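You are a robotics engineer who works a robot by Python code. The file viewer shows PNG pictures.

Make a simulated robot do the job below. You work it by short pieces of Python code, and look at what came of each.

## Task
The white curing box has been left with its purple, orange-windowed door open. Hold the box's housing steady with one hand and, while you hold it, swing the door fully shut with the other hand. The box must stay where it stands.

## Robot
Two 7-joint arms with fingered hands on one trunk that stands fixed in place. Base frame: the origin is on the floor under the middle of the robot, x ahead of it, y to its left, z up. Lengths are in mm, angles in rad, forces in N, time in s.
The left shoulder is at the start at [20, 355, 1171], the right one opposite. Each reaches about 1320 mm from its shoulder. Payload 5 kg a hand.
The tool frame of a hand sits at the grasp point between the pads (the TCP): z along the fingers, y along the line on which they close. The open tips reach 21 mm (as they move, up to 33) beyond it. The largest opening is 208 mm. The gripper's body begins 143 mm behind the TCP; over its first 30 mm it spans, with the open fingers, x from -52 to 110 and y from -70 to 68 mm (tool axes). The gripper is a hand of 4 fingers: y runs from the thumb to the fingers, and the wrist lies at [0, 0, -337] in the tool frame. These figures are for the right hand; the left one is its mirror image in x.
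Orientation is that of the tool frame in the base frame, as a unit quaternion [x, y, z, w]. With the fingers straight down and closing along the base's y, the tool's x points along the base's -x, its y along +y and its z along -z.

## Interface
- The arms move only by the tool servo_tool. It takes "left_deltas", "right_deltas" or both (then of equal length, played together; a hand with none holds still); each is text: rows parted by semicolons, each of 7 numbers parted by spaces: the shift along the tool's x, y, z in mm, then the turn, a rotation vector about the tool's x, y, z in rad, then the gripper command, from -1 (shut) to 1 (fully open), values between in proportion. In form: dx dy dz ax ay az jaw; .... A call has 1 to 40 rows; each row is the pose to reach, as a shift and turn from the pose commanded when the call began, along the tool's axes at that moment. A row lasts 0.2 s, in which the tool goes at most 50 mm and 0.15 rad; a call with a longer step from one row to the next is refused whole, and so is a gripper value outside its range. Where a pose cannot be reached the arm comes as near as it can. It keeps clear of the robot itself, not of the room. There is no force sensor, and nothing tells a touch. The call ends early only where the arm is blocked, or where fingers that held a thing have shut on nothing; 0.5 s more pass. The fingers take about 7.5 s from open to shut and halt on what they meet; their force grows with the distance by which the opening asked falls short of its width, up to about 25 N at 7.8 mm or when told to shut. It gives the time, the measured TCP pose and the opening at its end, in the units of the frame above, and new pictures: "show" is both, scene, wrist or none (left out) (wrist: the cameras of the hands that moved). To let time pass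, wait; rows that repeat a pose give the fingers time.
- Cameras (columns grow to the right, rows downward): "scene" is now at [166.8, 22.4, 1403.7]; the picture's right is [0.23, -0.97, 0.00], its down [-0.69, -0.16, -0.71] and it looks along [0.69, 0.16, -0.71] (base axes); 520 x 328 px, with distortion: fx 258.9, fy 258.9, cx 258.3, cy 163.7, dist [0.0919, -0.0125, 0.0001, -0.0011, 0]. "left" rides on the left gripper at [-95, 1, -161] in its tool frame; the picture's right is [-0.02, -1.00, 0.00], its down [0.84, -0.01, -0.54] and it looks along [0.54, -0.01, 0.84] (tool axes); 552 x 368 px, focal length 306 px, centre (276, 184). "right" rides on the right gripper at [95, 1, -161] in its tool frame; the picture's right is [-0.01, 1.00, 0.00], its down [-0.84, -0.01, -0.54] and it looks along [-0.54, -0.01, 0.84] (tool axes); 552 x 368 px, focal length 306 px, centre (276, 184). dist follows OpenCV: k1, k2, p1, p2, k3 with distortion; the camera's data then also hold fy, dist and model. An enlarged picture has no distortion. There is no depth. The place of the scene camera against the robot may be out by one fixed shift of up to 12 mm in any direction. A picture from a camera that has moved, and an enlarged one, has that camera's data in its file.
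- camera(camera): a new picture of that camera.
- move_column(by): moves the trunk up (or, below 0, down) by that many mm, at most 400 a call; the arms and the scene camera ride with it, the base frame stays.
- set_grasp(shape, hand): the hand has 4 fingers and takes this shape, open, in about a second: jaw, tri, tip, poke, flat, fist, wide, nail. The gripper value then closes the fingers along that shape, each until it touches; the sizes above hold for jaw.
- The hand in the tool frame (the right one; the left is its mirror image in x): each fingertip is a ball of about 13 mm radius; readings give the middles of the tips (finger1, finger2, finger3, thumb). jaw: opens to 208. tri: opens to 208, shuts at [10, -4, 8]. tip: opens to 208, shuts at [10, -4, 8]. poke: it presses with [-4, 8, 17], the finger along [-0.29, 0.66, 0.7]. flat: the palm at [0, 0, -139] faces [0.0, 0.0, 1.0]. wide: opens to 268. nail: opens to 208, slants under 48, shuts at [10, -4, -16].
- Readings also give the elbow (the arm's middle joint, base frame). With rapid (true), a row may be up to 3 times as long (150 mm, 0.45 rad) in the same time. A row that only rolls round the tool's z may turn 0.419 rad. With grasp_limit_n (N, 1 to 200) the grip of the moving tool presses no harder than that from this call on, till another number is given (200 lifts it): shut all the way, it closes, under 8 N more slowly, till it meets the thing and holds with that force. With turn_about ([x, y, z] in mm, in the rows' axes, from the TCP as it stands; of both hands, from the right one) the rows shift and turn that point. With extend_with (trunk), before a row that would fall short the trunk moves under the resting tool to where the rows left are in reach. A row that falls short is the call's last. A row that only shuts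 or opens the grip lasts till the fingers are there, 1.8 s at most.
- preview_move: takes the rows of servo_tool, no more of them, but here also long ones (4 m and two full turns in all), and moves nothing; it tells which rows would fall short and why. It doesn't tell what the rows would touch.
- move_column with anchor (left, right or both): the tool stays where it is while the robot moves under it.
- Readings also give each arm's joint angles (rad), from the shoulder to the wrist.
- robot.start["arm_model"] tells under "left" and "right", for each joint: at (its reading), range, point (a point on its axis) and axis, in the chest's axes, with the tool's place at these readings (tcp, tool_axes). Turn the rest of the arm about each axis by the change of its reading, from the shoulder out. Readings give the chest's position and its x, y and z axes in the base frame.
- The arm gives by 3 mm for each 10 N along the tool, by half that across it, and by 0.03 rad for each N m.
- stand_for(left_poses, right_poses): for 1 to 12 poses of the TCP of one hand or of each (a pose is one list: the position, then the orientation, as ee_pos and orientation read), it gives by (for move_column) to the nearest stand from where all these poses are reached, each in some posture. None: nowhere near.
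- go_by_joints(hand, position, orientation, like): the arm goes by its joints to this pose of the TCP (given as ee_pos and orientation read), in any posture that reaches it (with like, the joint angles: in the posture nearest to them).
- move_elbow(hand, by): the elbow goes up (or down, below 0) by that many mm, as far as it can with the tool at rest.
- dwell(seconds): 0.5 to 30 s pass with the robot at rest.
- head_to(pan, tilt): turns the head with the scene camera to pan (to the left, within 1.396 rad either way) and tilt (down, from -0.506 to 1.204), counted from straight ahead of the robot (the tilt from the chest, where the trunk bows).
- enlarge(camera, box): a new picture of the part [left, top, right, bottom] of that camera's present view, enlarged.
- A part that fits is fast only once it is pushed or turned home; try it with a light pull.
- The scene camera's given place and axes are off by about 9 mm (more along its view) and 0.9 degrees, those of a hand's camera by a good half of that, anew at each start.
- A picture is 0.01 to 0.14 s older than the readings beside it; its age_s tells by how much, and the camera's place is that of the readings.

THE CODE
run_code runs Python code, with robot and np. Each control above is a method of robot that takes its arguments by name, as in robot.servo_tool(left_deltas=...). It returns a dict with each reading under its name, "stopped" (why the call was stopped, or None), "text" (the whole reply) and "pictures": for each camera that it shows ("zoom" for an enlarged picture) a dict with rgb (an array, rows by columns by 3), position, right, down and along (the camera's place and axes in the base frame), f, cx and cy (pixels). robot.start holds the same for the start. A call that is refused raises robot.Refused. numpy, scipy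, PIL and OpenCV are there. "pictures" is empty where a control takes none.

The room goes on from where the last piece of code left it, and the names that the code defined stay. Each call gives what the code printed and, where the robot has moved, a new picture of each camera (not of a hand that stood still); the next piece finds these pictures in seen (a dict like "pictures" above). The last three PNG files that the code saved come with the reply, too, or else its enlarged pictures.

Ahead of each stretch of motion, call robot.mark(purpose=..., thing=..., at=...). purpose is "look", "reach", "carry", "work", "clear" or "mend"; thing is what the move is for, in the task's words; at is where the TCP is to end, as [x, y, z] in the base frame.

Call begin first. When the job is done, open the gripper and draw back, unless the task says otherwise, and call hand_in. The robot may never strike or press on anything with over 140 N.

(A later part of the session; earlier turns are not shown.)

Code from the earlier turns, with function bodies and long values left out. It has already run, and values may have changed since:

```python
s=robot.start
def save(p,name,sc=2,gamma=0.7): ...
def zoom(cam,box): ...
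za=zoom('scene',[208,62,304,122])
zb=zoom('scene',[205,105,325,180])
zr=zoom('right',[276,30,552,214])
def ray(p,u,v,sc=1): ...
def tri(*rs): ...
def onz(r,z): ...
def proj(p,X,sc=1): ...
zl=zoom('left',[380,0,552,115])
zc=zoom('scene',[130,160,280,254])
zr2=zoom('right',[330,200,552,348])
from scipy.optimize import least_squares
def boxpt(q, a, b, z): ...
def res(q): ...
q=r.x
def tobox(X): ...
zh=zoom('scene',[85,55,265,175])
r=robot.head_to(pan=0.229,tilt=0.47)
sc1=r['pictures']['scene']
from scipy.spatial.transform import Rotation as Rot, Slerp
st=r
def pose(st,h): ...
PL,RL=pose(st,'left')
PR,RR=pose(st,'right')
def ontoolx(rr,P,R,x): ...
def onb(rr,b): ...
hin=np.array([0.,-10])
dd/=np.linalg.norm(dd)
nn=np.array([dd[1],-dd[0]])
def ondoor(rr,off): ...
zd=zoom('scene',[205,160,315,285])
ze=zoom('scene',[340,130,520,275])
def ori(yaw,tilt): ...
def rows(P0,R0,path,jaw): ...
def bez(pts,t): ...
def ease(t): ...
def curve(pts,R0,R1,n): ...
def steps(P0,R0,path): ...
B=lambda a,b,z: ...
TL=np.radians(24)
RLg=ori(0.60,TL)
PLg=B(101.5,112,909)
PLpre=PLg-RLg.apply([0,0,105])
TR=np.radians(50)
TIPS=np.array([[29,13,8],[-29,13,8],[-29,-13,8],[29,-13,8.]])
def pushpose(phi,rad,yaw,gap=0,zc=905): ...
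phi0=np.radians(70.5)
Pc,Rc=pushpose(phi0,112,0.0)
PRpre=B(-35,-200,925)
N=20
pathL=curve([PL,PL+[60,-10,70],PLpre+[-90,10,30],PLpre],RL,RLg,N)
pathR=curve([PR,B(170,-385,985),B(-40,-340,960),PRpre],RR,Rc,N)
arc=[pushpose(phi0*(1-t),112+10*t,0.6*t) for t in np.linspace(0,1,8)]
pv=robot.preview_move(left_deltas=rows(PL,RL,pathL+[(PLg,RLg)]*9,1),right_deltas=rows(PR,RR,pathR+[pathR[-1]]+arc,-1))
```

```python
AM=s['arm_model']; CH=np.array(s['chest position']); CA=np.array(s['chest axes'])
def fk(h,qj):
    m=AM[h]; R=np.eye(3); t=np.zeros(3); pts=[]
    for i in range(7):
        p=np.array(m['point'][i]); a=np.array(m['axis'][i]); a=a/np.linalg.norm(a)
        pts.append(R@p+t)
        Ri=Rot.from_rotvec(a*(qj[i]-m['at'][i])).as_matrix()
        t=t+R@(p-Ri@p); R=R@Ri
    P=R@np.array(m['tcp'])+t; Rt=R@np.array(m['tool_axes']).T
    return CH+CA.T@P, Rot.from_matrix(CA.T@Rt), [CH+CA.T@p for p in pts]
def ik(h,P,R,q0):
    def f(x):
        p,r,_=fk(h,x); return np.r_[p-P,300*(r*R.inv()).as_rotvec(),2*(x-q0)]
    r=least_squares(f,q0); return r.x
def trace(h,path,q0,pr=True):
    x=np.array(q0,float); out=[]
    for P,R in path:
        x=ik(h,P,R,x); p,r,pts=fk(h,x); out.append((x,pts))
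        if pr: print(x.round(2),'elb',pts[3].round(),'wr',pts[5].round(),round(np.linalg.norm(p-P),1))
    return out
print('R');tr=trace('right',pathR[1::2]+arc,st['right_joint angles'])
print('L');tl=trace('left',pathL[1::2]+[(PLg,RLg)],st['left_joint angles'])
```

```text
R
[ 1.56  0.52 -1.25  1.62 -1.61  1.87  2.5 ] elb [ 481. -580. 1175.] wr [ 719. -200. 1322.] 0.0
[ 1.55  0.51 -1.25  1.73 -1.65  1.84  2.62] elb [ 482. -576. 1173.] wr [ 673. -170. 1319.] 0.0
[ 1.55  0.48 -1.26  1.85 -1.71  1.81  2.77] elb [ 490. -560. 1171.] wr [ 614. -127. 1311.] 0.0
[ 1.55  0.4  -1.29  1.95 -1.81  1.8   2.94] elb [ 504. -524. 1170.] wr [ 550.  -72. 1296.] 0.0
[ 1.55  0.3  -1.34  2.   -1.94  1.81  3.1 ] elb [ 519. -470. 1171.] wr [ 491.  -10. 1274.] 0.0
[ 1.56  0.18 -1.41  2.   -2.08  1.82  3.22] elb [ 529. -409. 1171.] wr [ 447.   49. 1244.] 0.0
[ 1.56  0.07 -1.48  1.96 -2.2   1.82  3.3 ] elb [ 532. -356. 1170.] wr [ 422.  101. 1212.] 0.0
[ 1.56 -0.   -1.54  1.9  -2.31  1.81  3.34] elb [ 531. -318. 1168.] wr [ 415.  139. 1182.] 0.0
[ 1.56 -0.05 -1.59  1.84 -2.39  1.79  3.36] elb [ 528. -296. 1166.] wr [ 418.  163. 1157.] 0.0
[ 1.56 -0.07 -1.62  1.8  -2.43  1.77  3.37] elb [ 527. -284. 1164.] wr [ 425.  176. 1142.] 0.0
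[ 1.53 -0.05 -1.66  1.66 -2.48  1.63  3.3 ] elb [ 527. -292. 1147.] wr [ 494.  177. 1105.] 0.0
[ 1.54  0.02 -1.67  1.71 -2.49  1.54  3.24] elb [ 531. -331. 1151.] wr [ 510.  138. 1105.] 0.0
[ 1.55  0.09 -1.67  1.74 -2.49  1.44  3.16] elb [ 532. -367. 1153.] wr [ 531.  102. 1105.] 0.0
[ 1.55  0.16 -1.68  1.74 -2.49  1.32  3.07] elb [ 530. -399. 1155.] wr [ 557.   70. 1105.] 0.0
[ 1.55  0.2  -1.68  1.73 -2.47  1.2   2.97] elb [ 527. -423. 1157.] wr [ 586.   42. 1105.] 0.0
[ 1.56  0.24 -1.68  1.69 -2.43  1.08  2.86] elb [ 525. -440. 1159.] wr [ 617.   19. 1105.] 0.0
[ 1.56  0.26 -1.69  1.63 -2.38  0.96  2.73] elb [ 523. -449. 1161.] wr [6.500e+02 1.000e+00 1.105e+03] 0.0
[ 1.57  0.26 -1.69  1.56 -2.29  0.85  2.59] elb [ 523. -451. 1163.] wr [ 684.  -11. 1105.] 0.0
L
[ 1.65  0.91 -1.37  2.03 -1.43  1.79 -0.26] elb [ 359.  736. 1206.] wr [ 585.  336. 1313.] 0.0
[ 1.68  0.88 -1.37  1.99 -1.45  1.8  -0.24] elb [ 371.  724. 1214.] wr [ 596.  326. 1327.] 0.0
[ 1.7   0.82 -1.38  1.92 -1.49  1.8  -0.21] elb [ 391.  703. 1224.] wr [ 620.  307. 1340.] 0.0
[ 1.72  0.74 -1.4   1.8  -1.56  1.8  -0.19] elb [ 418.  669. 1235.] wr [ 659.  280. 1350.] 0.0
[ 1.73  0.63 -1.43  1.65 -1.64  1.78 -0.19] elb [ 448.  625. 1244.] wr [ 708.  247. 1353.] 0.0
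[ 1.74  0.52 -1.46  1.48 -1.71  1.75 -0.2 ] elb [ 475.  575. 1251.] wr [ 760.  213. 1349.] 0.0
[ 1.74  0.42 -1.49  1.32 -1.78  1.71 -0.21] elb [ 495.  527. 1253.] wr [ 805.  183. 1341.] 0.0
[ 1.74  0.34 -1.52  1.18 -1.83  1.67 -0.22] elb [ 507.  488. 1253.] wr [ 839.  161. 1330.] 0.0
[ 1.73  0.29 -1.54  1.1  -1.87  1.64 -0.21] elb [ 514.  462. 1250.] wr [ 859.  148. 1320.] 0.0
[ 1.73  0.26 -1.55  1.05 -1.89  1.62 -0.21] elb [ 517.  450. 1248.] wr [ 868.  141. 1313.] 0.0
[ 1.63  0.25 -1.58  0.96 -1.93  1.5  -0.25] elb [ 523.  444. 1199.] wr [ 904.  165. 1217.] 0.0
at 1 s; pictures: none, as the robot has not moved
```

```python
TR=np.radians(50)
def orir(yaw,tilt,roll): return ori(yaw,tilt)*Rot.from_rotvec([0,0,roll])
def pushpose(phi,rad,yaw,gap=0,zc=905,roll=-np.pi/2):
    # rad: radius at which the leading (thumb) tip meets the door's outer face
    R=orir(yaw,TR,roll)
    d=B(np.cos(phi),-np.sin(phi),0)-B(0,0,0); n=B(-np.sin(phi),-np.cos(phi),0)-B(0,0,0)
    T=R.apply(TIPS); O=B(hin[0],hin[1],zc)
    P=O+d*rad-T[3]
    P=P+n*(13+gap-min((P+T-O)@n))
    return P,R
def handpts(P,R,op=0):
    y=13+op/2; f=op/208
    out=[]
    for sx in(29,-29):
        for sy in(1,-1):
            ch=np.array([[sx,sy*y,8],[sx,sy*(38+f*73),-36],[sx,sy*(60+f*34),-88],[sx,sy*48,-155]])
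            for a,b in zip(ch,ch[1:]):
                for t in np.linspace(0,1,8): out.append(a+(b-a)*t)
    return P+R.apply(np.array(out))
def clear(P,R,phi,op=0):
    X=np.array([tobox(x) for x in handpts(P,R,op)])
    d=np.array([np.cos(phi),-np.sin(phi)]); n=np.array([-np.sin(phi),-np.cos(phi)])
    L=np.c_[(X[:,:2]-hin)@d,(X[:,:2]-hin)@n,X[:,2]]
    dist=lambda L,lo,hi: np.linalg.norm(L-np.clip(L,lo,hi),axis=1).min()
    return round(dist(L,[0,-9,769],[202,0,925])-13,1), round(dist(L,[175,0,800],[175,30,882])-19,1)
for roll in (-np.pi/2,-1.0):
    print('roll',roll)
    ts=np.linspace(0,1,8)
    arc=[pushpose(phi0*(1-t),118+17*t,0.15+0.45*t,roll=roll) for t in ts]
    print([clear(*a,phi0*(1-t)) for a,t in zip(arc,ts)])
    Pc,Rc=arc[0]; print(tobox(Pc),tobox(arc[-1][0]))
    pathR=curve([PR,B(170,-385,985),B(-40,-340,960),B(-40,-180,925)],RR,Rc,N)
    tr=trace('right',pathR[1::2]+arc,st['right_joint angles'])
    ptsL=tl[-1][1]
    seg=lambda a,b:[a+(b-a)*t for t in np.linspace(0,1,15)]
    LL=np.array(seg(ptsL[3],ptsL[5])+seg(ptsL[5],PLg-RLg.apply([0,0,140])))
    print([round(min(np.linalg.norm(LL-x,axis=1).min() for x in seg(p[3],p[5])+seg(p[5],(p[5]+P)/2))) for (x,p),(P,R) in zip(tr,pathR[1::2]+arc)])
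```

```text
roll -1.5707963267948966
[(np.float64(0.0), np.float64(11.6)), (np.float64(0.0), np.float64(14.8)), (np.float64(-0.0), np.float64(17.5)), (np.float64(-0.0), np.float64(19.6)), (np.float64(0.0), np.float64(20.8)), (np.float64(-0.0), np.float64(21.6)), (np.float64(0.0), np.float64(21.8)), (np.float64(0.0), np.float64(21.3))]
[  -5.3 -125.7  900.2] [105.8 -37.8 900.2]
[ 1.57  0.51 -1.26  1.61 -1.61  1.88  2.43] elb [ 484. -573. 1179.] wr [ 720. -190. 1322.] 0.0
[ 1.58  0.48 -1.28  1.7  -1.65  1.88  2.42] elb [ 490. -559. 1184.] wr [ 675. -147. 1319.] 0.0
[ 1.59  0.42 -1.32  1.8  -1.72  1.88  2.41] elb [ 501. -531. 1190.] wr [ 616.  -89. 1310.] 0.0
[ 1.62  0.33 -1.37  1.89 -1.8   1.87  2.37] elb [ 514. -486. 1200.] wr [ 549.  -25. 1293.] 0.0
[ 1.65  0.22 -1.44  1.94 -1.9   1.86  2.31] elb [ 525. -430. 1212.] wr [ 488.   37. 1269.] 0.0
[ 1.67  0.11 -1.52  1.94 -2.01  1.82  2.21] elb [ 529. -376. 1224.] wr [ 443.   87. 1238.] 0.0
[ 1.7   0.03 -1.6   1.92 -2.12  1.75  2.09] elb [ 528. -336. 1233.] wr [ 421.  122. 1206.] 0.0
[ 1.71 -0.01 -1.67  1.88 -2.22  1.66  1.97] elb [ 526. -313. 1238.] wr [ 419.  142. 1177.] 0.0
[ 1.72 -0.03 -1.72  1.85 -2.29  1.57  1.87] elb [ 524. -304. 1241.] wr [ 430.  150. 1155.] 0.0
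[ 1.72 -0.04 -1.76  1.82 -2.33  1.51  1.81] elb [ 524. -301. 1241.] wr [ 441.  153. 1142.] 0.0
[ 1.69 -0.03 -1.79  1.69 -2.37  1.4   1.74] elb [ 527. -304. 1223.] wr [ 505.  155. 1117.] 0.0
[ 1.7   0.03 -1.8   1.72 -2.38  1.33  1.68] elb [ 529. -336. 1225.] wr [ 522.  123. 1117.] 0.0
[ 1.7   0.09 -1.81  1.73 -2.39  1.24  1.61] elb [ 529. -365. 1226.] wr [ 543.   94. 1117.] 0.0
[ 1.7   0.14 -1.81  1.73 -2.39  1.15  1.54] elb [ 528. -389. 1226.] wr [ 567.   68. 1117.] 0.0
[ 1.7   0.17 -1.82  1.7  -2.37  1.05  1.45] elb [ 526. -408. 1226.] wr [ 594.   46. 1117.] 0.0
[ 1.7   0.2  -1.83  1.66 -2.35  0.96  1.36] elb [ 525. -420. 1225.] wr [ 623.   29. 1117.] 0.0
[ 1.7   0.21 -1.83  1.6  -2.3   0.86  1.25] elb [ 524. -425. 1225.] wr [ 653.   16. 1117.] 0.0
[ 1.7   0.2  -1.84  1.53 -2.23  0.76  1.13] elb [ 525. -424. 1224.] wr [ 683.    8. 1117.] 0.0
[401, 386, 372, 354, 333, 311, 291, 275, 264, 259, 244, 255, 261, 263, 263, 251, 233, 214]
roll -1.0
[(np.float64(0.0), np.float64(34.2)), (np.float64(0.0), np.float64(36.0)), (np.float64(-0.0), np.float64(37.2)), (np.float64(-0.0), np.float64(35.8)), (np.float64(0.6), np.float64(33.6)), (np.float64(0.6), np.float64(31.4)), (np.float64(0.6), np.float64(29.3)), (np.float64(0.6), np.float64(27.3))]
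[  -2.4 -114.4  913.8] [103.5 -46.4 913.8]
[ 1.56  0.51 -1.25  1.61 -1.61  1.88  2.45] elb [ 482. -576. 1178.] wr [ 719. -194. 1322.] 0.0
[ 1.57  0.49 -1.27  1.71 -1.65  1.86  2.49] elb [ 486. -567. 1179.] wr [ 673. -157. 1319.] 0.0
[ 1.58  0.45 -1.29  1.83 -1.72  1.85  2.53] elb [ 496. -544. 1183.] wr [ 614. -106. 1311.] 0.0
[ 1.59  0.37 -1.33  1.92 -1.81  1.84  2.56] elb [ 510. -504. 1188.] wr [ 549.  -47. 1295.] 0.0
[ 1.61  0.26 -1.4   1.97 -1.92  1.82  2.57] elb [ 522. -451. 1195.] wr [ 490.   13. 1272.] 0.0
[ 1.63  0.15 -1.47  1.97 -2.04  1.79  2.55] elb [ 529. -396. 1203.] wr [ 447.   66. 1242.] 0.0
[ 1.64  0.07 -1.55  1.94 -2.16  1.74  2.49] elb [ 531. -353. 1208.] wr [ 425.  107. 1210.] 0.0
[ 1.65  0.01 -1.62  1.9  -2.26  1.68  2.42] elb [ 529. -326. 1210.] wr [ 423.  133. 1180.] 0.0
[ 1.66 -0.01 -1.67  1.85 -2.34  1.61  2.37] elb [ 528. -312. 1211.] wr [ 431.  147. 1156.] 0.0
[ 1.66 -0.03 -1.7   1.82 -2.38  1.56  2.33] elb [ 528. -306. 1210.] wr [ 441.  153. 1142.] 0.0
[ 1.64 -0.02 -1.72  1.66 -2.4   1.44  2.23] elb [ 529. -307. 1201.] wr [ 516.  160. 1131.] 0.0
[ 1.64  0.04 -1.72  1.69 -2.4   1.36  2.17] elb [ 531. -338. 1202.] wr [ 533.  128. 1131.] 0.0
[ 1.65  0.09 -1.73  1.7  -2.4   1.28  2.1 ] elb [ 531. -366. 1202.] wr [ 554.   99. 1131.] 0.0
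[ 1.65  0.14 -1.73  1.7  -2.4   1.19  2.03] elb [ 530. -390. 1202.] wr [ 577.   74. 1131.] 0.0
[ 1.65  0.17 -1.73  1.68 -2.38  1.1   1.94] elb [ 528. -408. 1202.] wr [ 600.   53. 1131.] 0.0
[ 1.65  0.2  -1.74  1.65 -2.35  1.01  1.86] elb [ 527. -423. 1202.] wr [ 623.   34. 1131.] 0.0
[ 1.65  0.22 -1.74  1.62 -2.31  0.93  1.76] elb [ 525. -432. 1202.] wr [ 648.   18. 1131.] 0.0
[ 1.65  0.23 -1.75  1.56 -2.25  0.84  1.64] elb [ 525. -437. 1202.] wr [ 675.    4. 1131.] 0.0
[403, 392, 381, 364, 343, 318, 295, 277, 265, 259, 229, 238, 244, 247, 247, 244, 231, 217]
at 1 s; pictures: none, as the robot has not moved
```

```python
ts=np.linspace(0,1,8)
arc=[pushpose(phi0*(1-t),118+17*t,0.15+0.45*t) for t in ts]
Pc,Rc=arc[0]
N=20
PRpre=B(-48,-160,920)
pathR=curve([PR,B(170,-385,990),B(-60,-320,970),PRpre],RR,Rc,N)
pathL=curve([PL,PL+[60,-10,70],PLpre+[-90,10,30],PLpre],RL,RLg,N)
print(steps(PR,RR,pathR))
print([tuple(map(float,clear(P,R,phi0,208*(1-(i+1)*0.2/7.5)))) for i,(P,R) in enumerate(pathR)])
print([tuple(map(float,clear(P,R,phi0,208))) for i,(P,R) in enumerate(pathR)])
pv=robot.preview_move(left_deltas=rows(PL,RL,pathL+[(PLg,RLg)]*9,1),right_deltas=rows(PR,RR,pathR+[pathR[-1]]+arc,-1))
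print(pv['text'])
```

```text
(np.float64(35.38832440478923), 0.12167531638564152)
[(172.4, 207.2), (164.9, 200.3), (155.2, 191.2), (144.5, 180.9), (134.2, 170.4), (126.0, 160.9), (120.2, 151.3), (119.3, 141.8), (123.2, 135.5), (126.0, 132.0), (96.1, 130.5), (76.5, 120.5), (70.9, 105.4), (63.3, 98.1), (57.8, 88.0), (56.8, 80.3), (54.2, 77.8), (50.6, 67.5), (46.7, 57.3), (43.2, 50.4)]
[(169.8, 204.7), (159.7, 195.5), (147.8, 184.3), (135.8, 172.6), (125.6, 161.6), (118.8, 152.9), (117.7, 143.9), (123.6, 138.8), (135.1, 138.7), (143.6, 142.1), (112.3, 147.2), (91.6, 136.2), (85.1, 124.5), (78.3, 120.7), (75.6, 113.0), (74.8, 111.4), (73.5, 112.6), (71.7, 98.3), (69.8, 86.3), (68.2, 77.7)]
every row is in reach
left fingertips at the last pose, as now bent (base frame): [[976.0, 359.0, 914.0], [932.0, 329.0, 891.0], [1064.0, 136.0, 891.0], [1108.0, 166.0, 914.0]]
right fingertips at the last pose, as now bent (base frame): [[857.0, 92.0, 806.0], [824.0, 140.0, 806.0], [948.0, 224.0, 983.0], [981.0, 176.0, 985.0]]
at 1 s; pictures: scene
```

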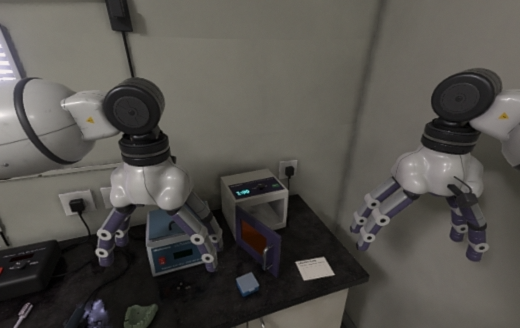

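```python
robot.mark(purpose='reach',thing="curing box's housing",at=[round(float(x),1) for x in PLg])
r=robot.set_grasp(shape='wide',hand='left'); print(r['left_fingertips'],r['left_opening'],r['stopped'])
st=robot.servo_tool(left_deltas=rows(PL,RL,pathL,1),right_deltas=rows(PR,RR,pathR,-1),show='both')
print(st['text'])
pic1=st['pictures']
for c in('left','right'): save(pic1[c],c+'1.png')
zs=zoom('scene',[160,100,350,290]); save(zs,'zs.png')
cmdL=pathL[-1]; cmdR=pathR[-1]
print(cmdL[0],cmdL[1].as_quat(),cmdR[0],cmdR[1].as_quat())
```

```text
[[-29.2, 146.8, -10.8], [28.7, 148.4, -10.9], [29.2, -148.2, -10.8], [-28.8, -147.5, -14.2]] 266.0 None
t: 6.6
left_ee_pos: [981.3, 218.3, 1006.9]
left_orientation: [-0.287, 0.935, 0.063, 0.198]
left_opening: 267.2
left_shape: wide
left_fingertips: [[-28.7, 147.9, -11.0], [28.7, 148.4, -10.9], [29.2, -148.2, -10.8], [-29.5, -147.3, -14.5]]
left_joint angles: [1.723, 0.257, -1.538, 1.044, -1.892, 1.627, -0.22]
left_elbow: [514.8, 446.5, 1246.6]
right_ee_pos: [709.1, 210.9, 920.7]
right_orientation: [0.689, -0.59, 0.277, -0.318]
right_opening: 88.0
right_shape: jaw
right_fingertips: [[28.9, 54.1, 8.5], [-29.6, 55.2, 8.2], [-29.5, -52.7, 7.7], [29.5, -59.6, 8.4]]
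right_joint angles: [1.813, -0.091, -1.84, 1.758, -2.262, 1.414, 1.857]
right_elbow: [514.0, -272.6, 1278.6]
left joints allow a turn about the tool's z of: [2.793, -3.316]
right joints allow a turn about the tool's z of: [1.745, -1.745]
trunk travel left (down, up): [-549.0, 72.0]
chest position: [0.9, -1.0, 1170.4]
chest axes: [[1.0, -0.0001, -0.0016], [0.0001, 1.0, 0.0001], [0.0016, -0.0001, 1.0]]
head pan, tilt: [0.229, 0.469]
[ 981.54548218  218.69642601 1004.92227305] [-0.28906238  0.93446009  0.06144211  0.19862562] [708.22939094 209.30683184 920.        ] [-0.687074    0.59103564 -0.27560444  0.32038787]
at 9 s; pictures: scene, right, left, left1.png, right1.png, zs.png
```

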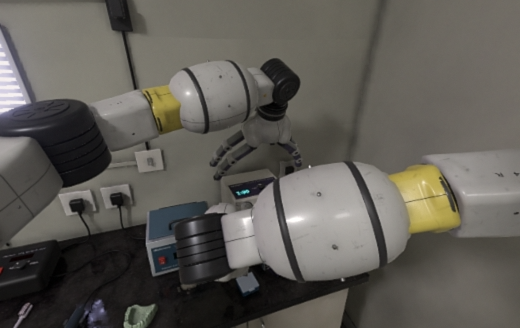

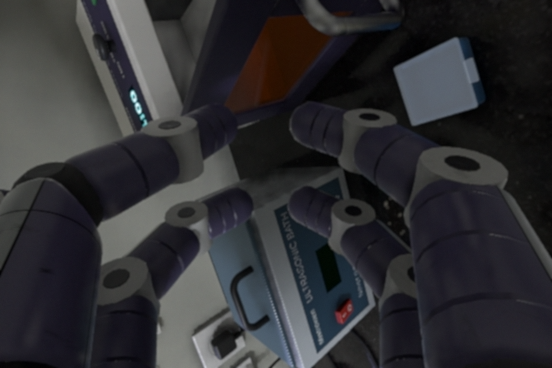

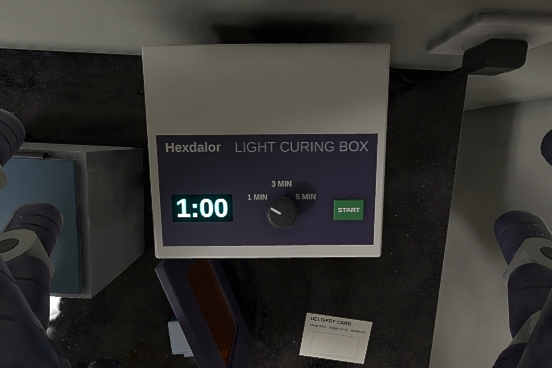

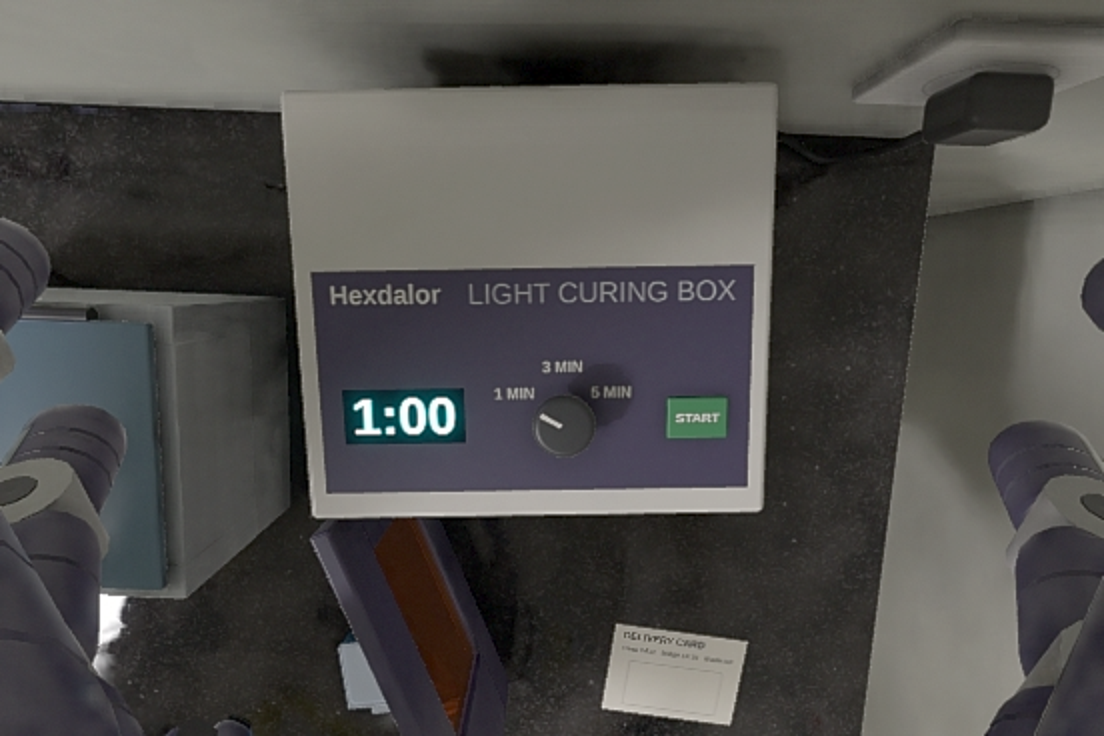

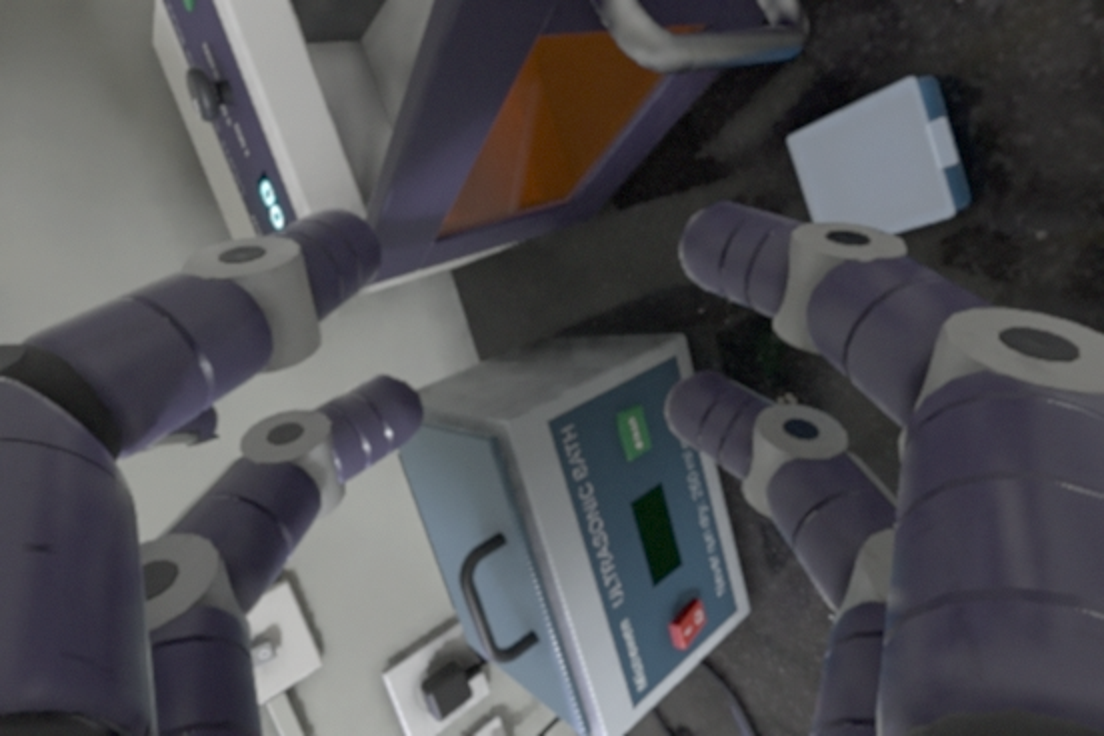

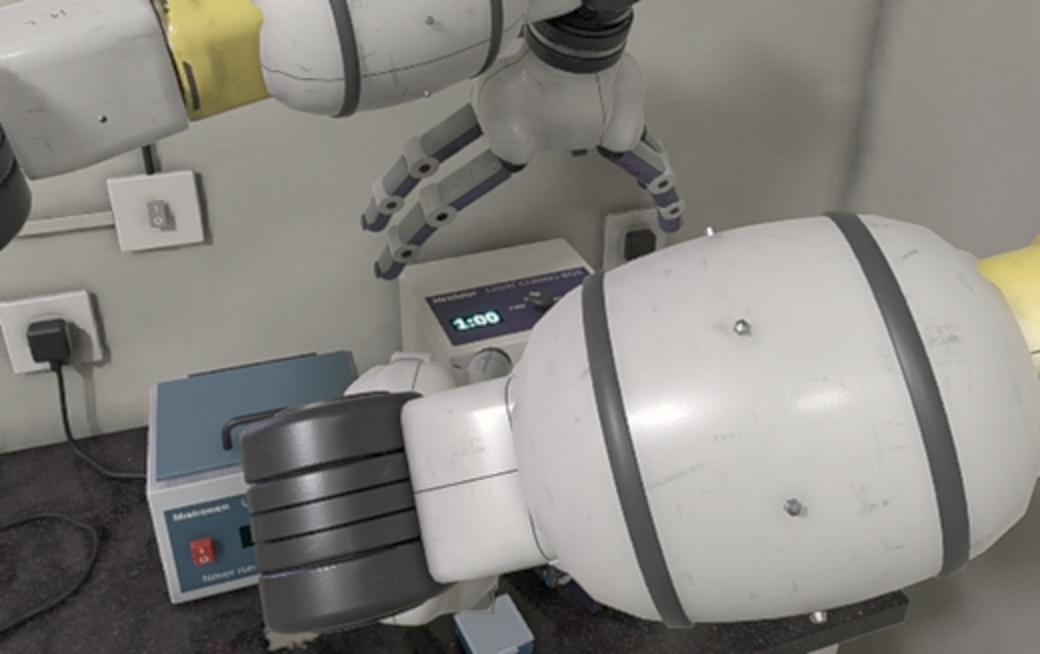

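```python
L1=pic1['left']; R1=pic1['right']
print(tobox(L1['position']),tobox(R1['position']))
prs=dict(BL=((281,91),(133,207)),BR=((778,83),(672,111)),FR=((763,512),(903,354)),FL=((312,519),(305,485)),
 pBL=((310,272),(220,299)),pBR=((754,265),(739,203)),pFR=((748,487),(865,337)),pFL=((327,493),(318,450)))
for n,(a,b) in prs.items():
    X,e=tri(ray(L1,*a,2),ray(za,*b,2)); print(n,tobox(X),e,tobox(onz(ray(L1,*a,2),930)))
X,e=tri(ray(L1,310,538,2),ray(zb,275,45,2)); print('hinge out',tobox(X),e)
X,e=tri(ray(L1,617,624,2),ray(zb,780,506,2)); print('card',X,e)
X,e=tri(ray(L1,563,426,2),ray(R1,198,97,2)); print('knob',tobox(X),e)
X,e=tri(ray(L1,563,426,2),ray(za,596,294,2)); print('knob',tobox(X),e)
X,e=tri(ray(R1,436,240,2),ray(zb,326,155,2)); print('win',tobox(X),e)
X,e=tri(ray(R1,540,34,2),ray(zb,547,310,2)); print('win',tobox(X),e)
zl2=zoom('left',[110,240,302,368]); save(zl2,'zl2.png',gamma=0.5)
```

```text
[  99.4   90.5 1190.3] [ -19.1 -313.  1024.6]
BL [ -4.9 160.6 942.7] [0.4, 0.4] [ -9.7 163.9 930. ]
BR [190.5 163.4 939.4] [3.4, 3.4] [190.3 166.9 930. ]
FR [194.  -12.4 936.8] [2.7, 2.7] [193.6 -14.1 930. ]
FL [ -3.7 -14.1 938.5] [0.9, 0.9] [ -8.  -17.3 930. ]
pBL [  3.4  91.6 943.1] [0.6, 0.6] [ -2.4  91.9 930. ]
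pBR [184.7  93.7 938.8] [3.4, 3.4] [184.3  94.7 930. ]
pFR [ 1.864e+02 -5.000e-01  9.381e+02] [2.7, 2.7] [186.4  -2.5 930. ]
pFL [  4.6  -1.3 941.2] [1.0, 1.0] [-7.0e-01 -5.2e+00  9.3e+02]
hinge out [ -6.3 -24.7 934.5] [1.4, 1.4]
card [814.9  44.2 767.8] [0.6, 0.6]
knob [101.8  30.9 949.3] [2.1, 2.1]
knob [106.3  30.6 954.6] [2.7, 2.7]
win [ 8.000e-01 -5.360e+01  8.976e+02] [4.4, 4.4]
win [  22.2 -211.8  940. ] [3.1, 3.1]
at 10 s; pictures: zl2.png
```

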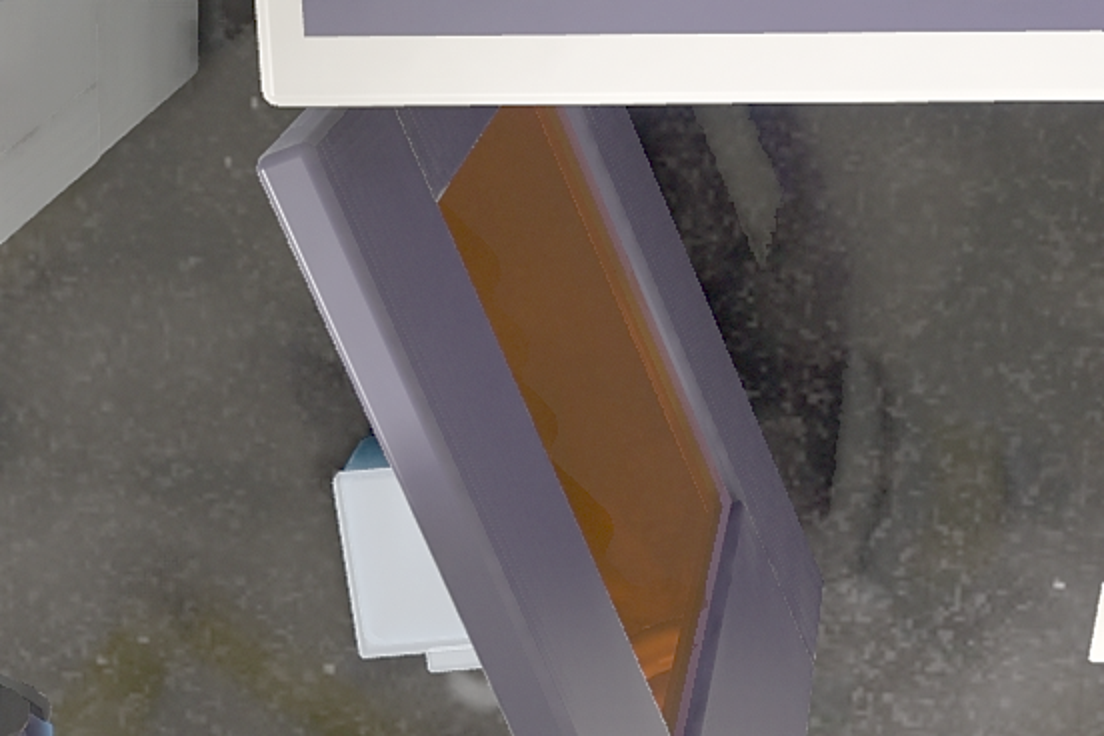

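```python
R1b=robot.camera(camera='right'); stn=R1b; R1b=R1b['pictures']['right']; save(R1b,'r1b.png',gamma=0.6)
print(stn['text'])
zl3=zoom('left',[270,280,402,368]); save(zl3,'zl3.png')
zs2=zoom('scene',[135,195,295,300]); save(zs2,'zs2.png')
```

```text
taken
at 10 s; pictures: r1b.png, zl3.png, zs2.png
```

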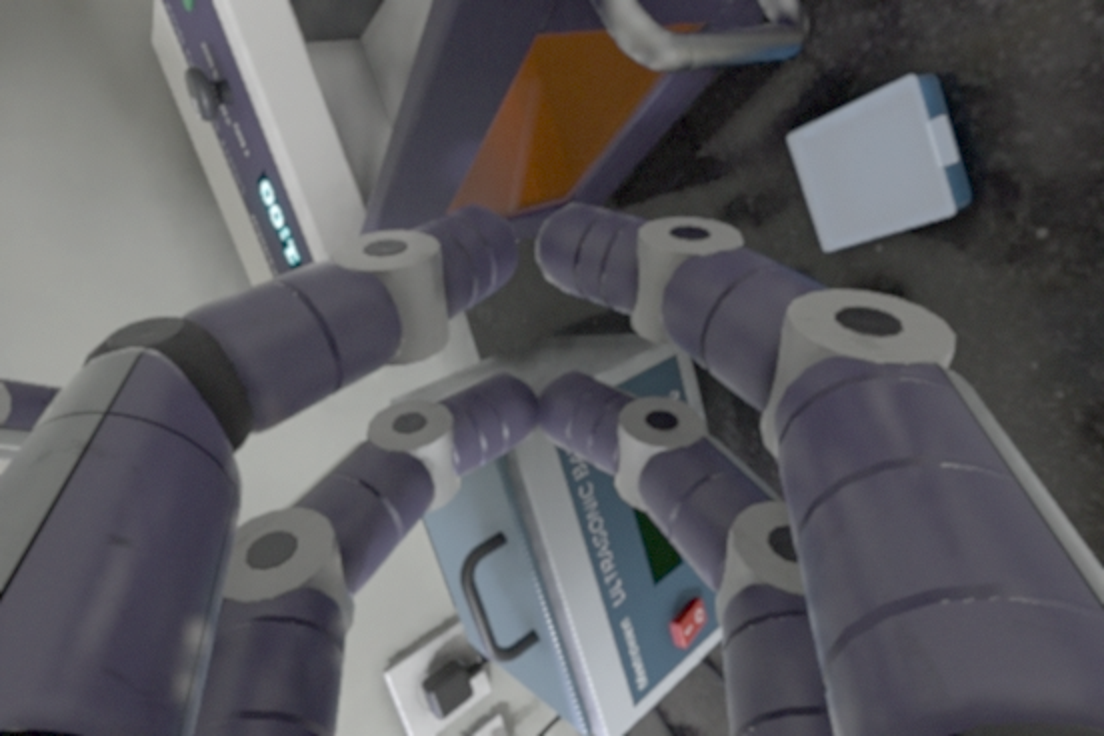

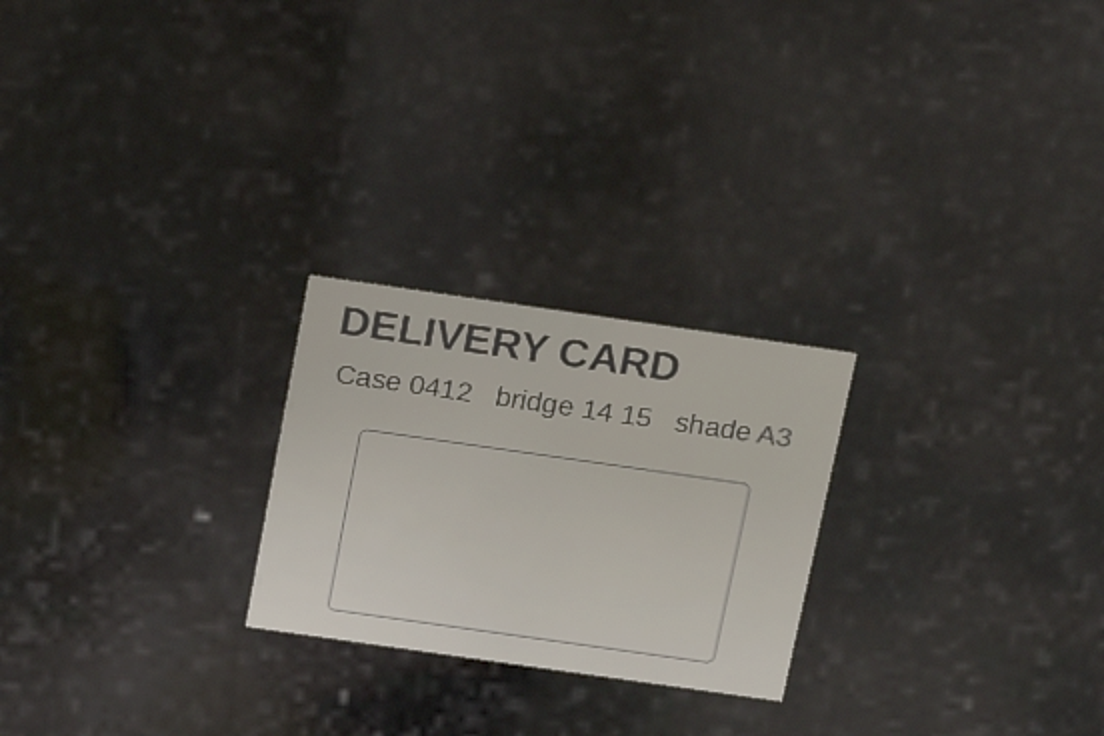

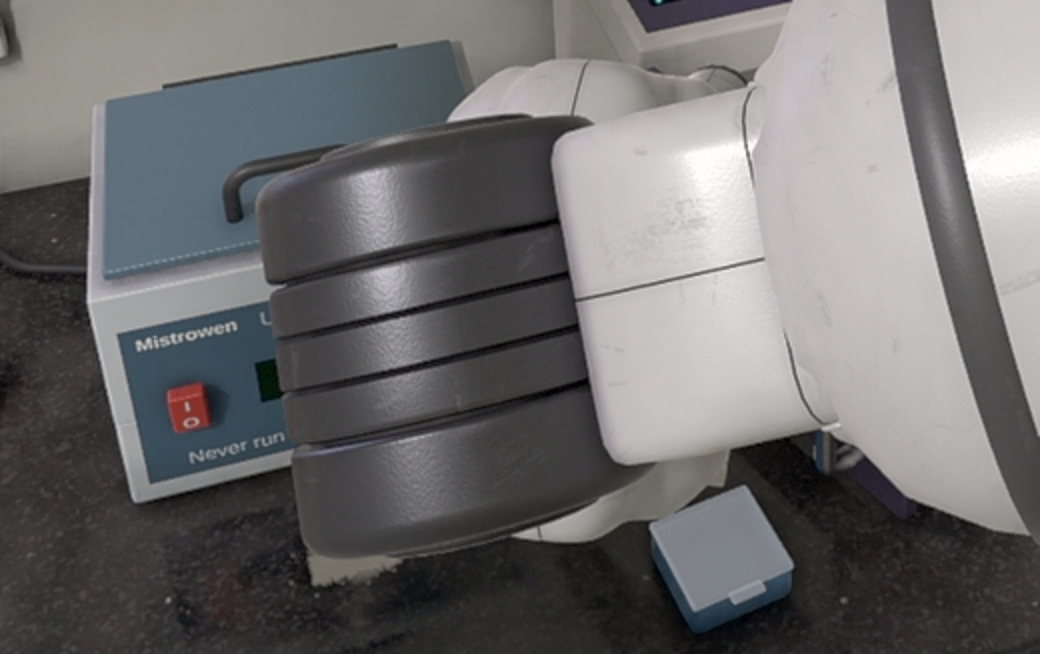

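```python
def corr(p,e):
    A=np.c_[p['right'],p['down'],p['along']]
    A2=A@Rot.from_rotvec(e[3:6]).as_matrix()
    o=dict(p); o['position']=p['position']+A@e[:3]; o['right'],o['down'],o['along']=A2.T; return o
obs={
'cTL':[('s',zb,780,506),('r',zr,692,508),('l',zl3,309,274)],
'cTR':[('s',zb,1016,470),('r',zr,408,586),('l',zl3,857,353)],
'cBL':[('s',zb,841,635),('l',zl3,245,627)],
'cBR':[('r',zr,377,415),('l',zl3,782,702)],
'bFL':[('s',zc,802,193),('l',zl,444,300),('s',zs2,694,612),('r',R1b,958,214),('l',zl2,357,659)],
'bFR':[('s',zc,903,152),('l',zl,775,124),('s',zs2,795,566),('r',R1b,916,72)],
'bBL':[('s',zc,753,113),('s',zs2,649,525),('r',R1b,825,253),('l',zl2,332,472)],
'bBR':[('s',zc,852,78),('s',zs2,745,486),('r',R1b,785,135)],
'pBL':[('s',za,220,299),('l',L1,310,272),('s',zd,349,133)],
'pBR':[('s',za,739,203),('l',L1,754,265),('s',zd,593,89)],
'pFR':[('s',za,865,337),('l',L1,748,487),('s',zd,651,154)],
'pFL':[('s',za,318,450),('l',L1,327,493),('l',zl2,304,36),('s',zd,394,209)],
'knob':[('s',za,596,294),('l',L1,563,426),('r',R1b,198,96)],
'usBL':[('s',zs2,149,483),('r',R1,738,610)],
'usTL':[('s',zs2,117,334),('r',R1,636,708)],
'usH':[('s',zs2,234,220),('r',R1b,534,637)],
'cnt':[('s',za,1003,424),('r',zr2,238,618),('l',L1,935,141)],
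'hout':[('s',zb,275,45),('l',zl2,256,162)],
}
names=list(obs); ci={'s':0,'l':1,'r':2}
X0=np.array([tri(*[ray(p,u,v,2) for c,p,u,v in obs[n]])[0] for n in names])
sig=np.array([[7,7,9,.01,.01,.01],[3,3,4,.006,.006,.006],[3,3,4,.006,.006,.006]])
def f(x,det=False):
    E=x[:18].reshape(3,6); X=x[18:].reshape(-1,3); out=[(E/sig).ravel()]
    for n,Xn in zip(names,X):
        for c,p,u,v in obs[n]:
            e=(proj(corr(p,E[ci[c]]),Xn,2)-[u,v])/(2*p['f'])/0.002
            out.append(e)
            if det: print(n,c,e.round(1),end=' | ')
    for grp in(['cTL','cTR','cBL','cBR','cnt'],['pBL','pBR','pFR','pFL'],['bFL','bFR','bBL','bBR']):
        zz=np.array([X[names.index(n),2] for n in grp]); out.append((zz-zz.mean())/0.7)
    return np.concatenate(out)
sol=least_squares(f,np.r_[np.zeros(18),X0.ravel()],x_scale=np.r_[sig.ravel(),np.ones(X0.size)*3],loss='soft_l1')
E=sol.x[:18].reshape(3,6); print(E.round(4)); f(sol.x,True); print()
C=np.linalg.inv(sol.jac.T@sol.jac); sd=np.sqrt(np.diag(C))[18:].reshape(-1,3)
XX=dict(zip(names,sol.x[18:].reshape(-1,3)))
for n,d in zip(names,sd): print(n,tobox(XX[n]),d.round(1))
Ht=np.mean([XX[n][2] for n in('pBL','pBR','pFR','pFL')])
for n in('BL','BR','FR','FL'): print(n,tobox(onz(ray(corr(L1,E[1]),*prs[n][0],2),Ht-1)))
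Hd=XX['hout'][2]
for uv in [(256,162),(312,142),(512,735),(575,735)]: print(uv,tobox(onz(ray(corr(zl2,E[1]),*uv,2),Hd)))
for uv in [(655,300),(672,288)]: print(uv,tobox(onz(ray(corr(zb,E[0]),*uv,2),Hd)))
```

```text
[[-2.6209e+00  4.8550e+00  7.7936e+00  8.0000e-04  2.6000e-03 -1.7600e-02]
 [-7.6180e-01  7.8830e-01  2.2853e+00  5.0000e-04  6.0000e-04 -1.0000e-03]
 [ 1.9348e+00 -1.4863e+00 -6.1163e+00 -3.2000e-03  3.7000e-03  9.0000e-04]]
cTL s [-0.1  0.2] | cTL r [-0.2  0. ] | cTL l [-0.2 -0.1] | cTR s [-0. -0.] | cTR r [ 0.1 -0.4] | cTR l [ 0.2 -0.2] | cBL s [-0.   0.3] | cBL l [ 0.1 -0.1] | cBR r [0.  0.2] | cBR l [-0.1  0.2] | bFL s [-0.4 -0.2] | bFL l [-0.1  0.7] | bFL s [-0.2 -0.3] | bFL r [-0.1 -0.1] | bFL l [ 0.7 -0.2] | bFR s [0.1 0.3] | bFR l [ 0.1 -0.5] | bFR s [-0.   0.2] | bFR r [0.3 0.1] | bBL s [-0.2  0.4] | bBL s [-0.4 -0.3] | bBL r [-0.2 -0.4] | bBL l [-0.4  0.4] | bBR s [ 0.2 -0.3] | bBR s [ 0.2 -0.9] | bBR r [0.3 0.1] | pBL s [ 0.4 -0.1] | pBL l [-0.2 -0.1] | pBL s [0.4 0.6] | pBR s [-0.3 -0. ] | pBR l [0.1 0.1] | pBR s [-0.4 -0.4] | pFR s [-0.1  0.1] | pFR l [-0.2 -0.1] | pFR s [ 0.8 -0.3] | pFL s [ 0.2 -0. ] | pFL l [-0.6  1.1] | pFL l [ 0.5 -1.3] | pFL s [-0.1  0.3] | knob s [-0.2  0.2] | knob l [ 0. -0.] | knob r [-0.1 -0. ] | usBL s [0.1 0.6] | usBL r [-0.3  0.1] | usTL s [0.  1.2] | usTL r [-0.4  0. ] | usH s [ 0.1 -1.5] | usH r [0.4 0. ] | cnt s [ 0.4 -0.3] | cnt r [0.5 0.4] | cnt l [0.1 0.2] | hout s [-0.3 -0.1] | hout l [0.1 0. ] | 
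cTL [ 146.7 -168.7  766.8] [1.5 1.9 3.1]
cTR [ 245.7 -183.1  766.8] [1.7 1.8 3.1]
cBL [ 136.9 -238.3  766.8] [1.8 1.9 3.1]
cBR [ 235.6 -253.2  766.6] [1.6 1.8 3.2]
bFL [ -49.9 -225.2  784.5] [1.4 1.6 2.6]
bFR [ 1.000e-01 -2.202e+02  7.847e+02] [1.5 1.6 2.7]
bBL [ -55.1 -174.4  784.2] [1.4 1.8 2.6]
bBR [  -4.6 -168.6  784.3] [1.7 1.7 2.7]
pBL [-2.000e-01  9.080e+01  9.352e+02] [1.6 2.  2.4]
pBR [181.3  93.7 935. ] [1.7 2.1 2.4]
pFR [ 1.833e+02 -7.000e-01  9.352e+02] [1.7 2.  2.4]
pFL [  1.3  -4.1 935.2] [1.7 1.9 2.4]
knob [103.2  29.7 949. ] [1.7 1.9 2.6]
usBL [-268.3  -70.6  784.7] [1.7 3.9 4.1]
usTL [-268.1  -71.3  878.1] [1.8 3.6 3.3]
usH [-211.4  -43.4  908.9] [2.2 3.6 3.1]
cnt [352.  177.4 766.4] [2.5 2.3 3.2]
hout [ -9.8 -27.8 928.9] [1.8 1.8 2.7]
BL [ -7.8 161.1 934.2]
BR [187.4 164.2 934.2]
FR [190.8 -12.5 934.2]
FL [ -6.  -15.8 934.2]
(256, 162) [ -9.8 -27.7 928.9]
(312, 142) [-9.000e-01 -2.440e+01  9.289e+02]
(512, 735) [  27.2 -126.9  928.9]
(575, 735) [  37.5 -126.8  928.9]
(655, 300) [  60.5 -209.2  928.9]
(672, 288) [  68.3 -205.6  928.9]
at 10 s; pictures: none, as the robot has not moved
```

```python
o=B(-6,-15.8,0); q_old=q.copy()
q=np.array([o[0],o[1],q[2]+0.0165,196.5,177,935.])
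RLg=ori(q[2],TL); PLg=B(98.0,108,912)
path=curve([cmdL[0],PLg-RLg.apply([0,0,50]),PLg],cmdL[1],RLg,8)
jaw=list(np.linspace(1,0.72,9)[1:])
robot.mark(purpose='reach',thing="curing box's housing",at=[round(float(x),1) for x in PLg])
st=robot.servo_tool(left_deltas=rows(*cmdL,path+[path[-1]],jaw+[-1]),grasp_limit_n=20,show='both')
cmdL=path[-1]
print(st['text']); print(PLg)
L2=robot.camera(camera='left')['pictures']['left']; save(L2,'l2.png')
zs=zoom('scene',[190,125,320,215]); save(zs,'zs.png')
```

```text
t: 14.2
left_ee_pos: [994.8, 243.5, 913.5]
left_orientation: [-0.303, 0.93, 0.064, 0.197]
left_opening: 199.5
left_shape: wide
left_fingertips: [[-28.5, 109.9, 9.1], [29.3, 112.8, 7.5], [28.9, -113.8, 7.3], [-29.9, -111.1, 9.9]]
left_joint angles: [1.632, 0.281, -1.574, 1.042, -1.937, 1.536, -0.18]
left_elbow: [518.7, 459.7, 1202.1]
right_ee_pos: [709.2, 211.1, 920.5]
right_orientation: [0.688, -0.591, 0.275, -0.32]
right_opening: 0.1
right_shape: jaw
right_fingertips: [[28.1, 8.9, 8.3], [-29.0, 11.5, 8.3], [-29.1, -10.8, 8.0], [29.5, -12.4, 8.7]]
right_joint angles: [1.812, -0.089, -1.84, 1.759, -2.264, 1.412, 1.859]
right_elbow: [510.7, -275.4, 1283.5]
left joints allow a turn about the tool's z of: [2.793, -3.316]
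trunk travel left (down, up): [-549.0, 72.0]
chest position: [0.8, -0.9, 1170.4]
chest axes: [[1.0, 0.0, -0.0016], [0.0, 1.0, 0.0], [0.0016, 0.0, 1.0]]
head pan, tilt: [0.229, 0.469]
[995.40776357 241.62868753 912.        ]
at 14 s; pictures: scene, right, left, l2.png, zs.png
```

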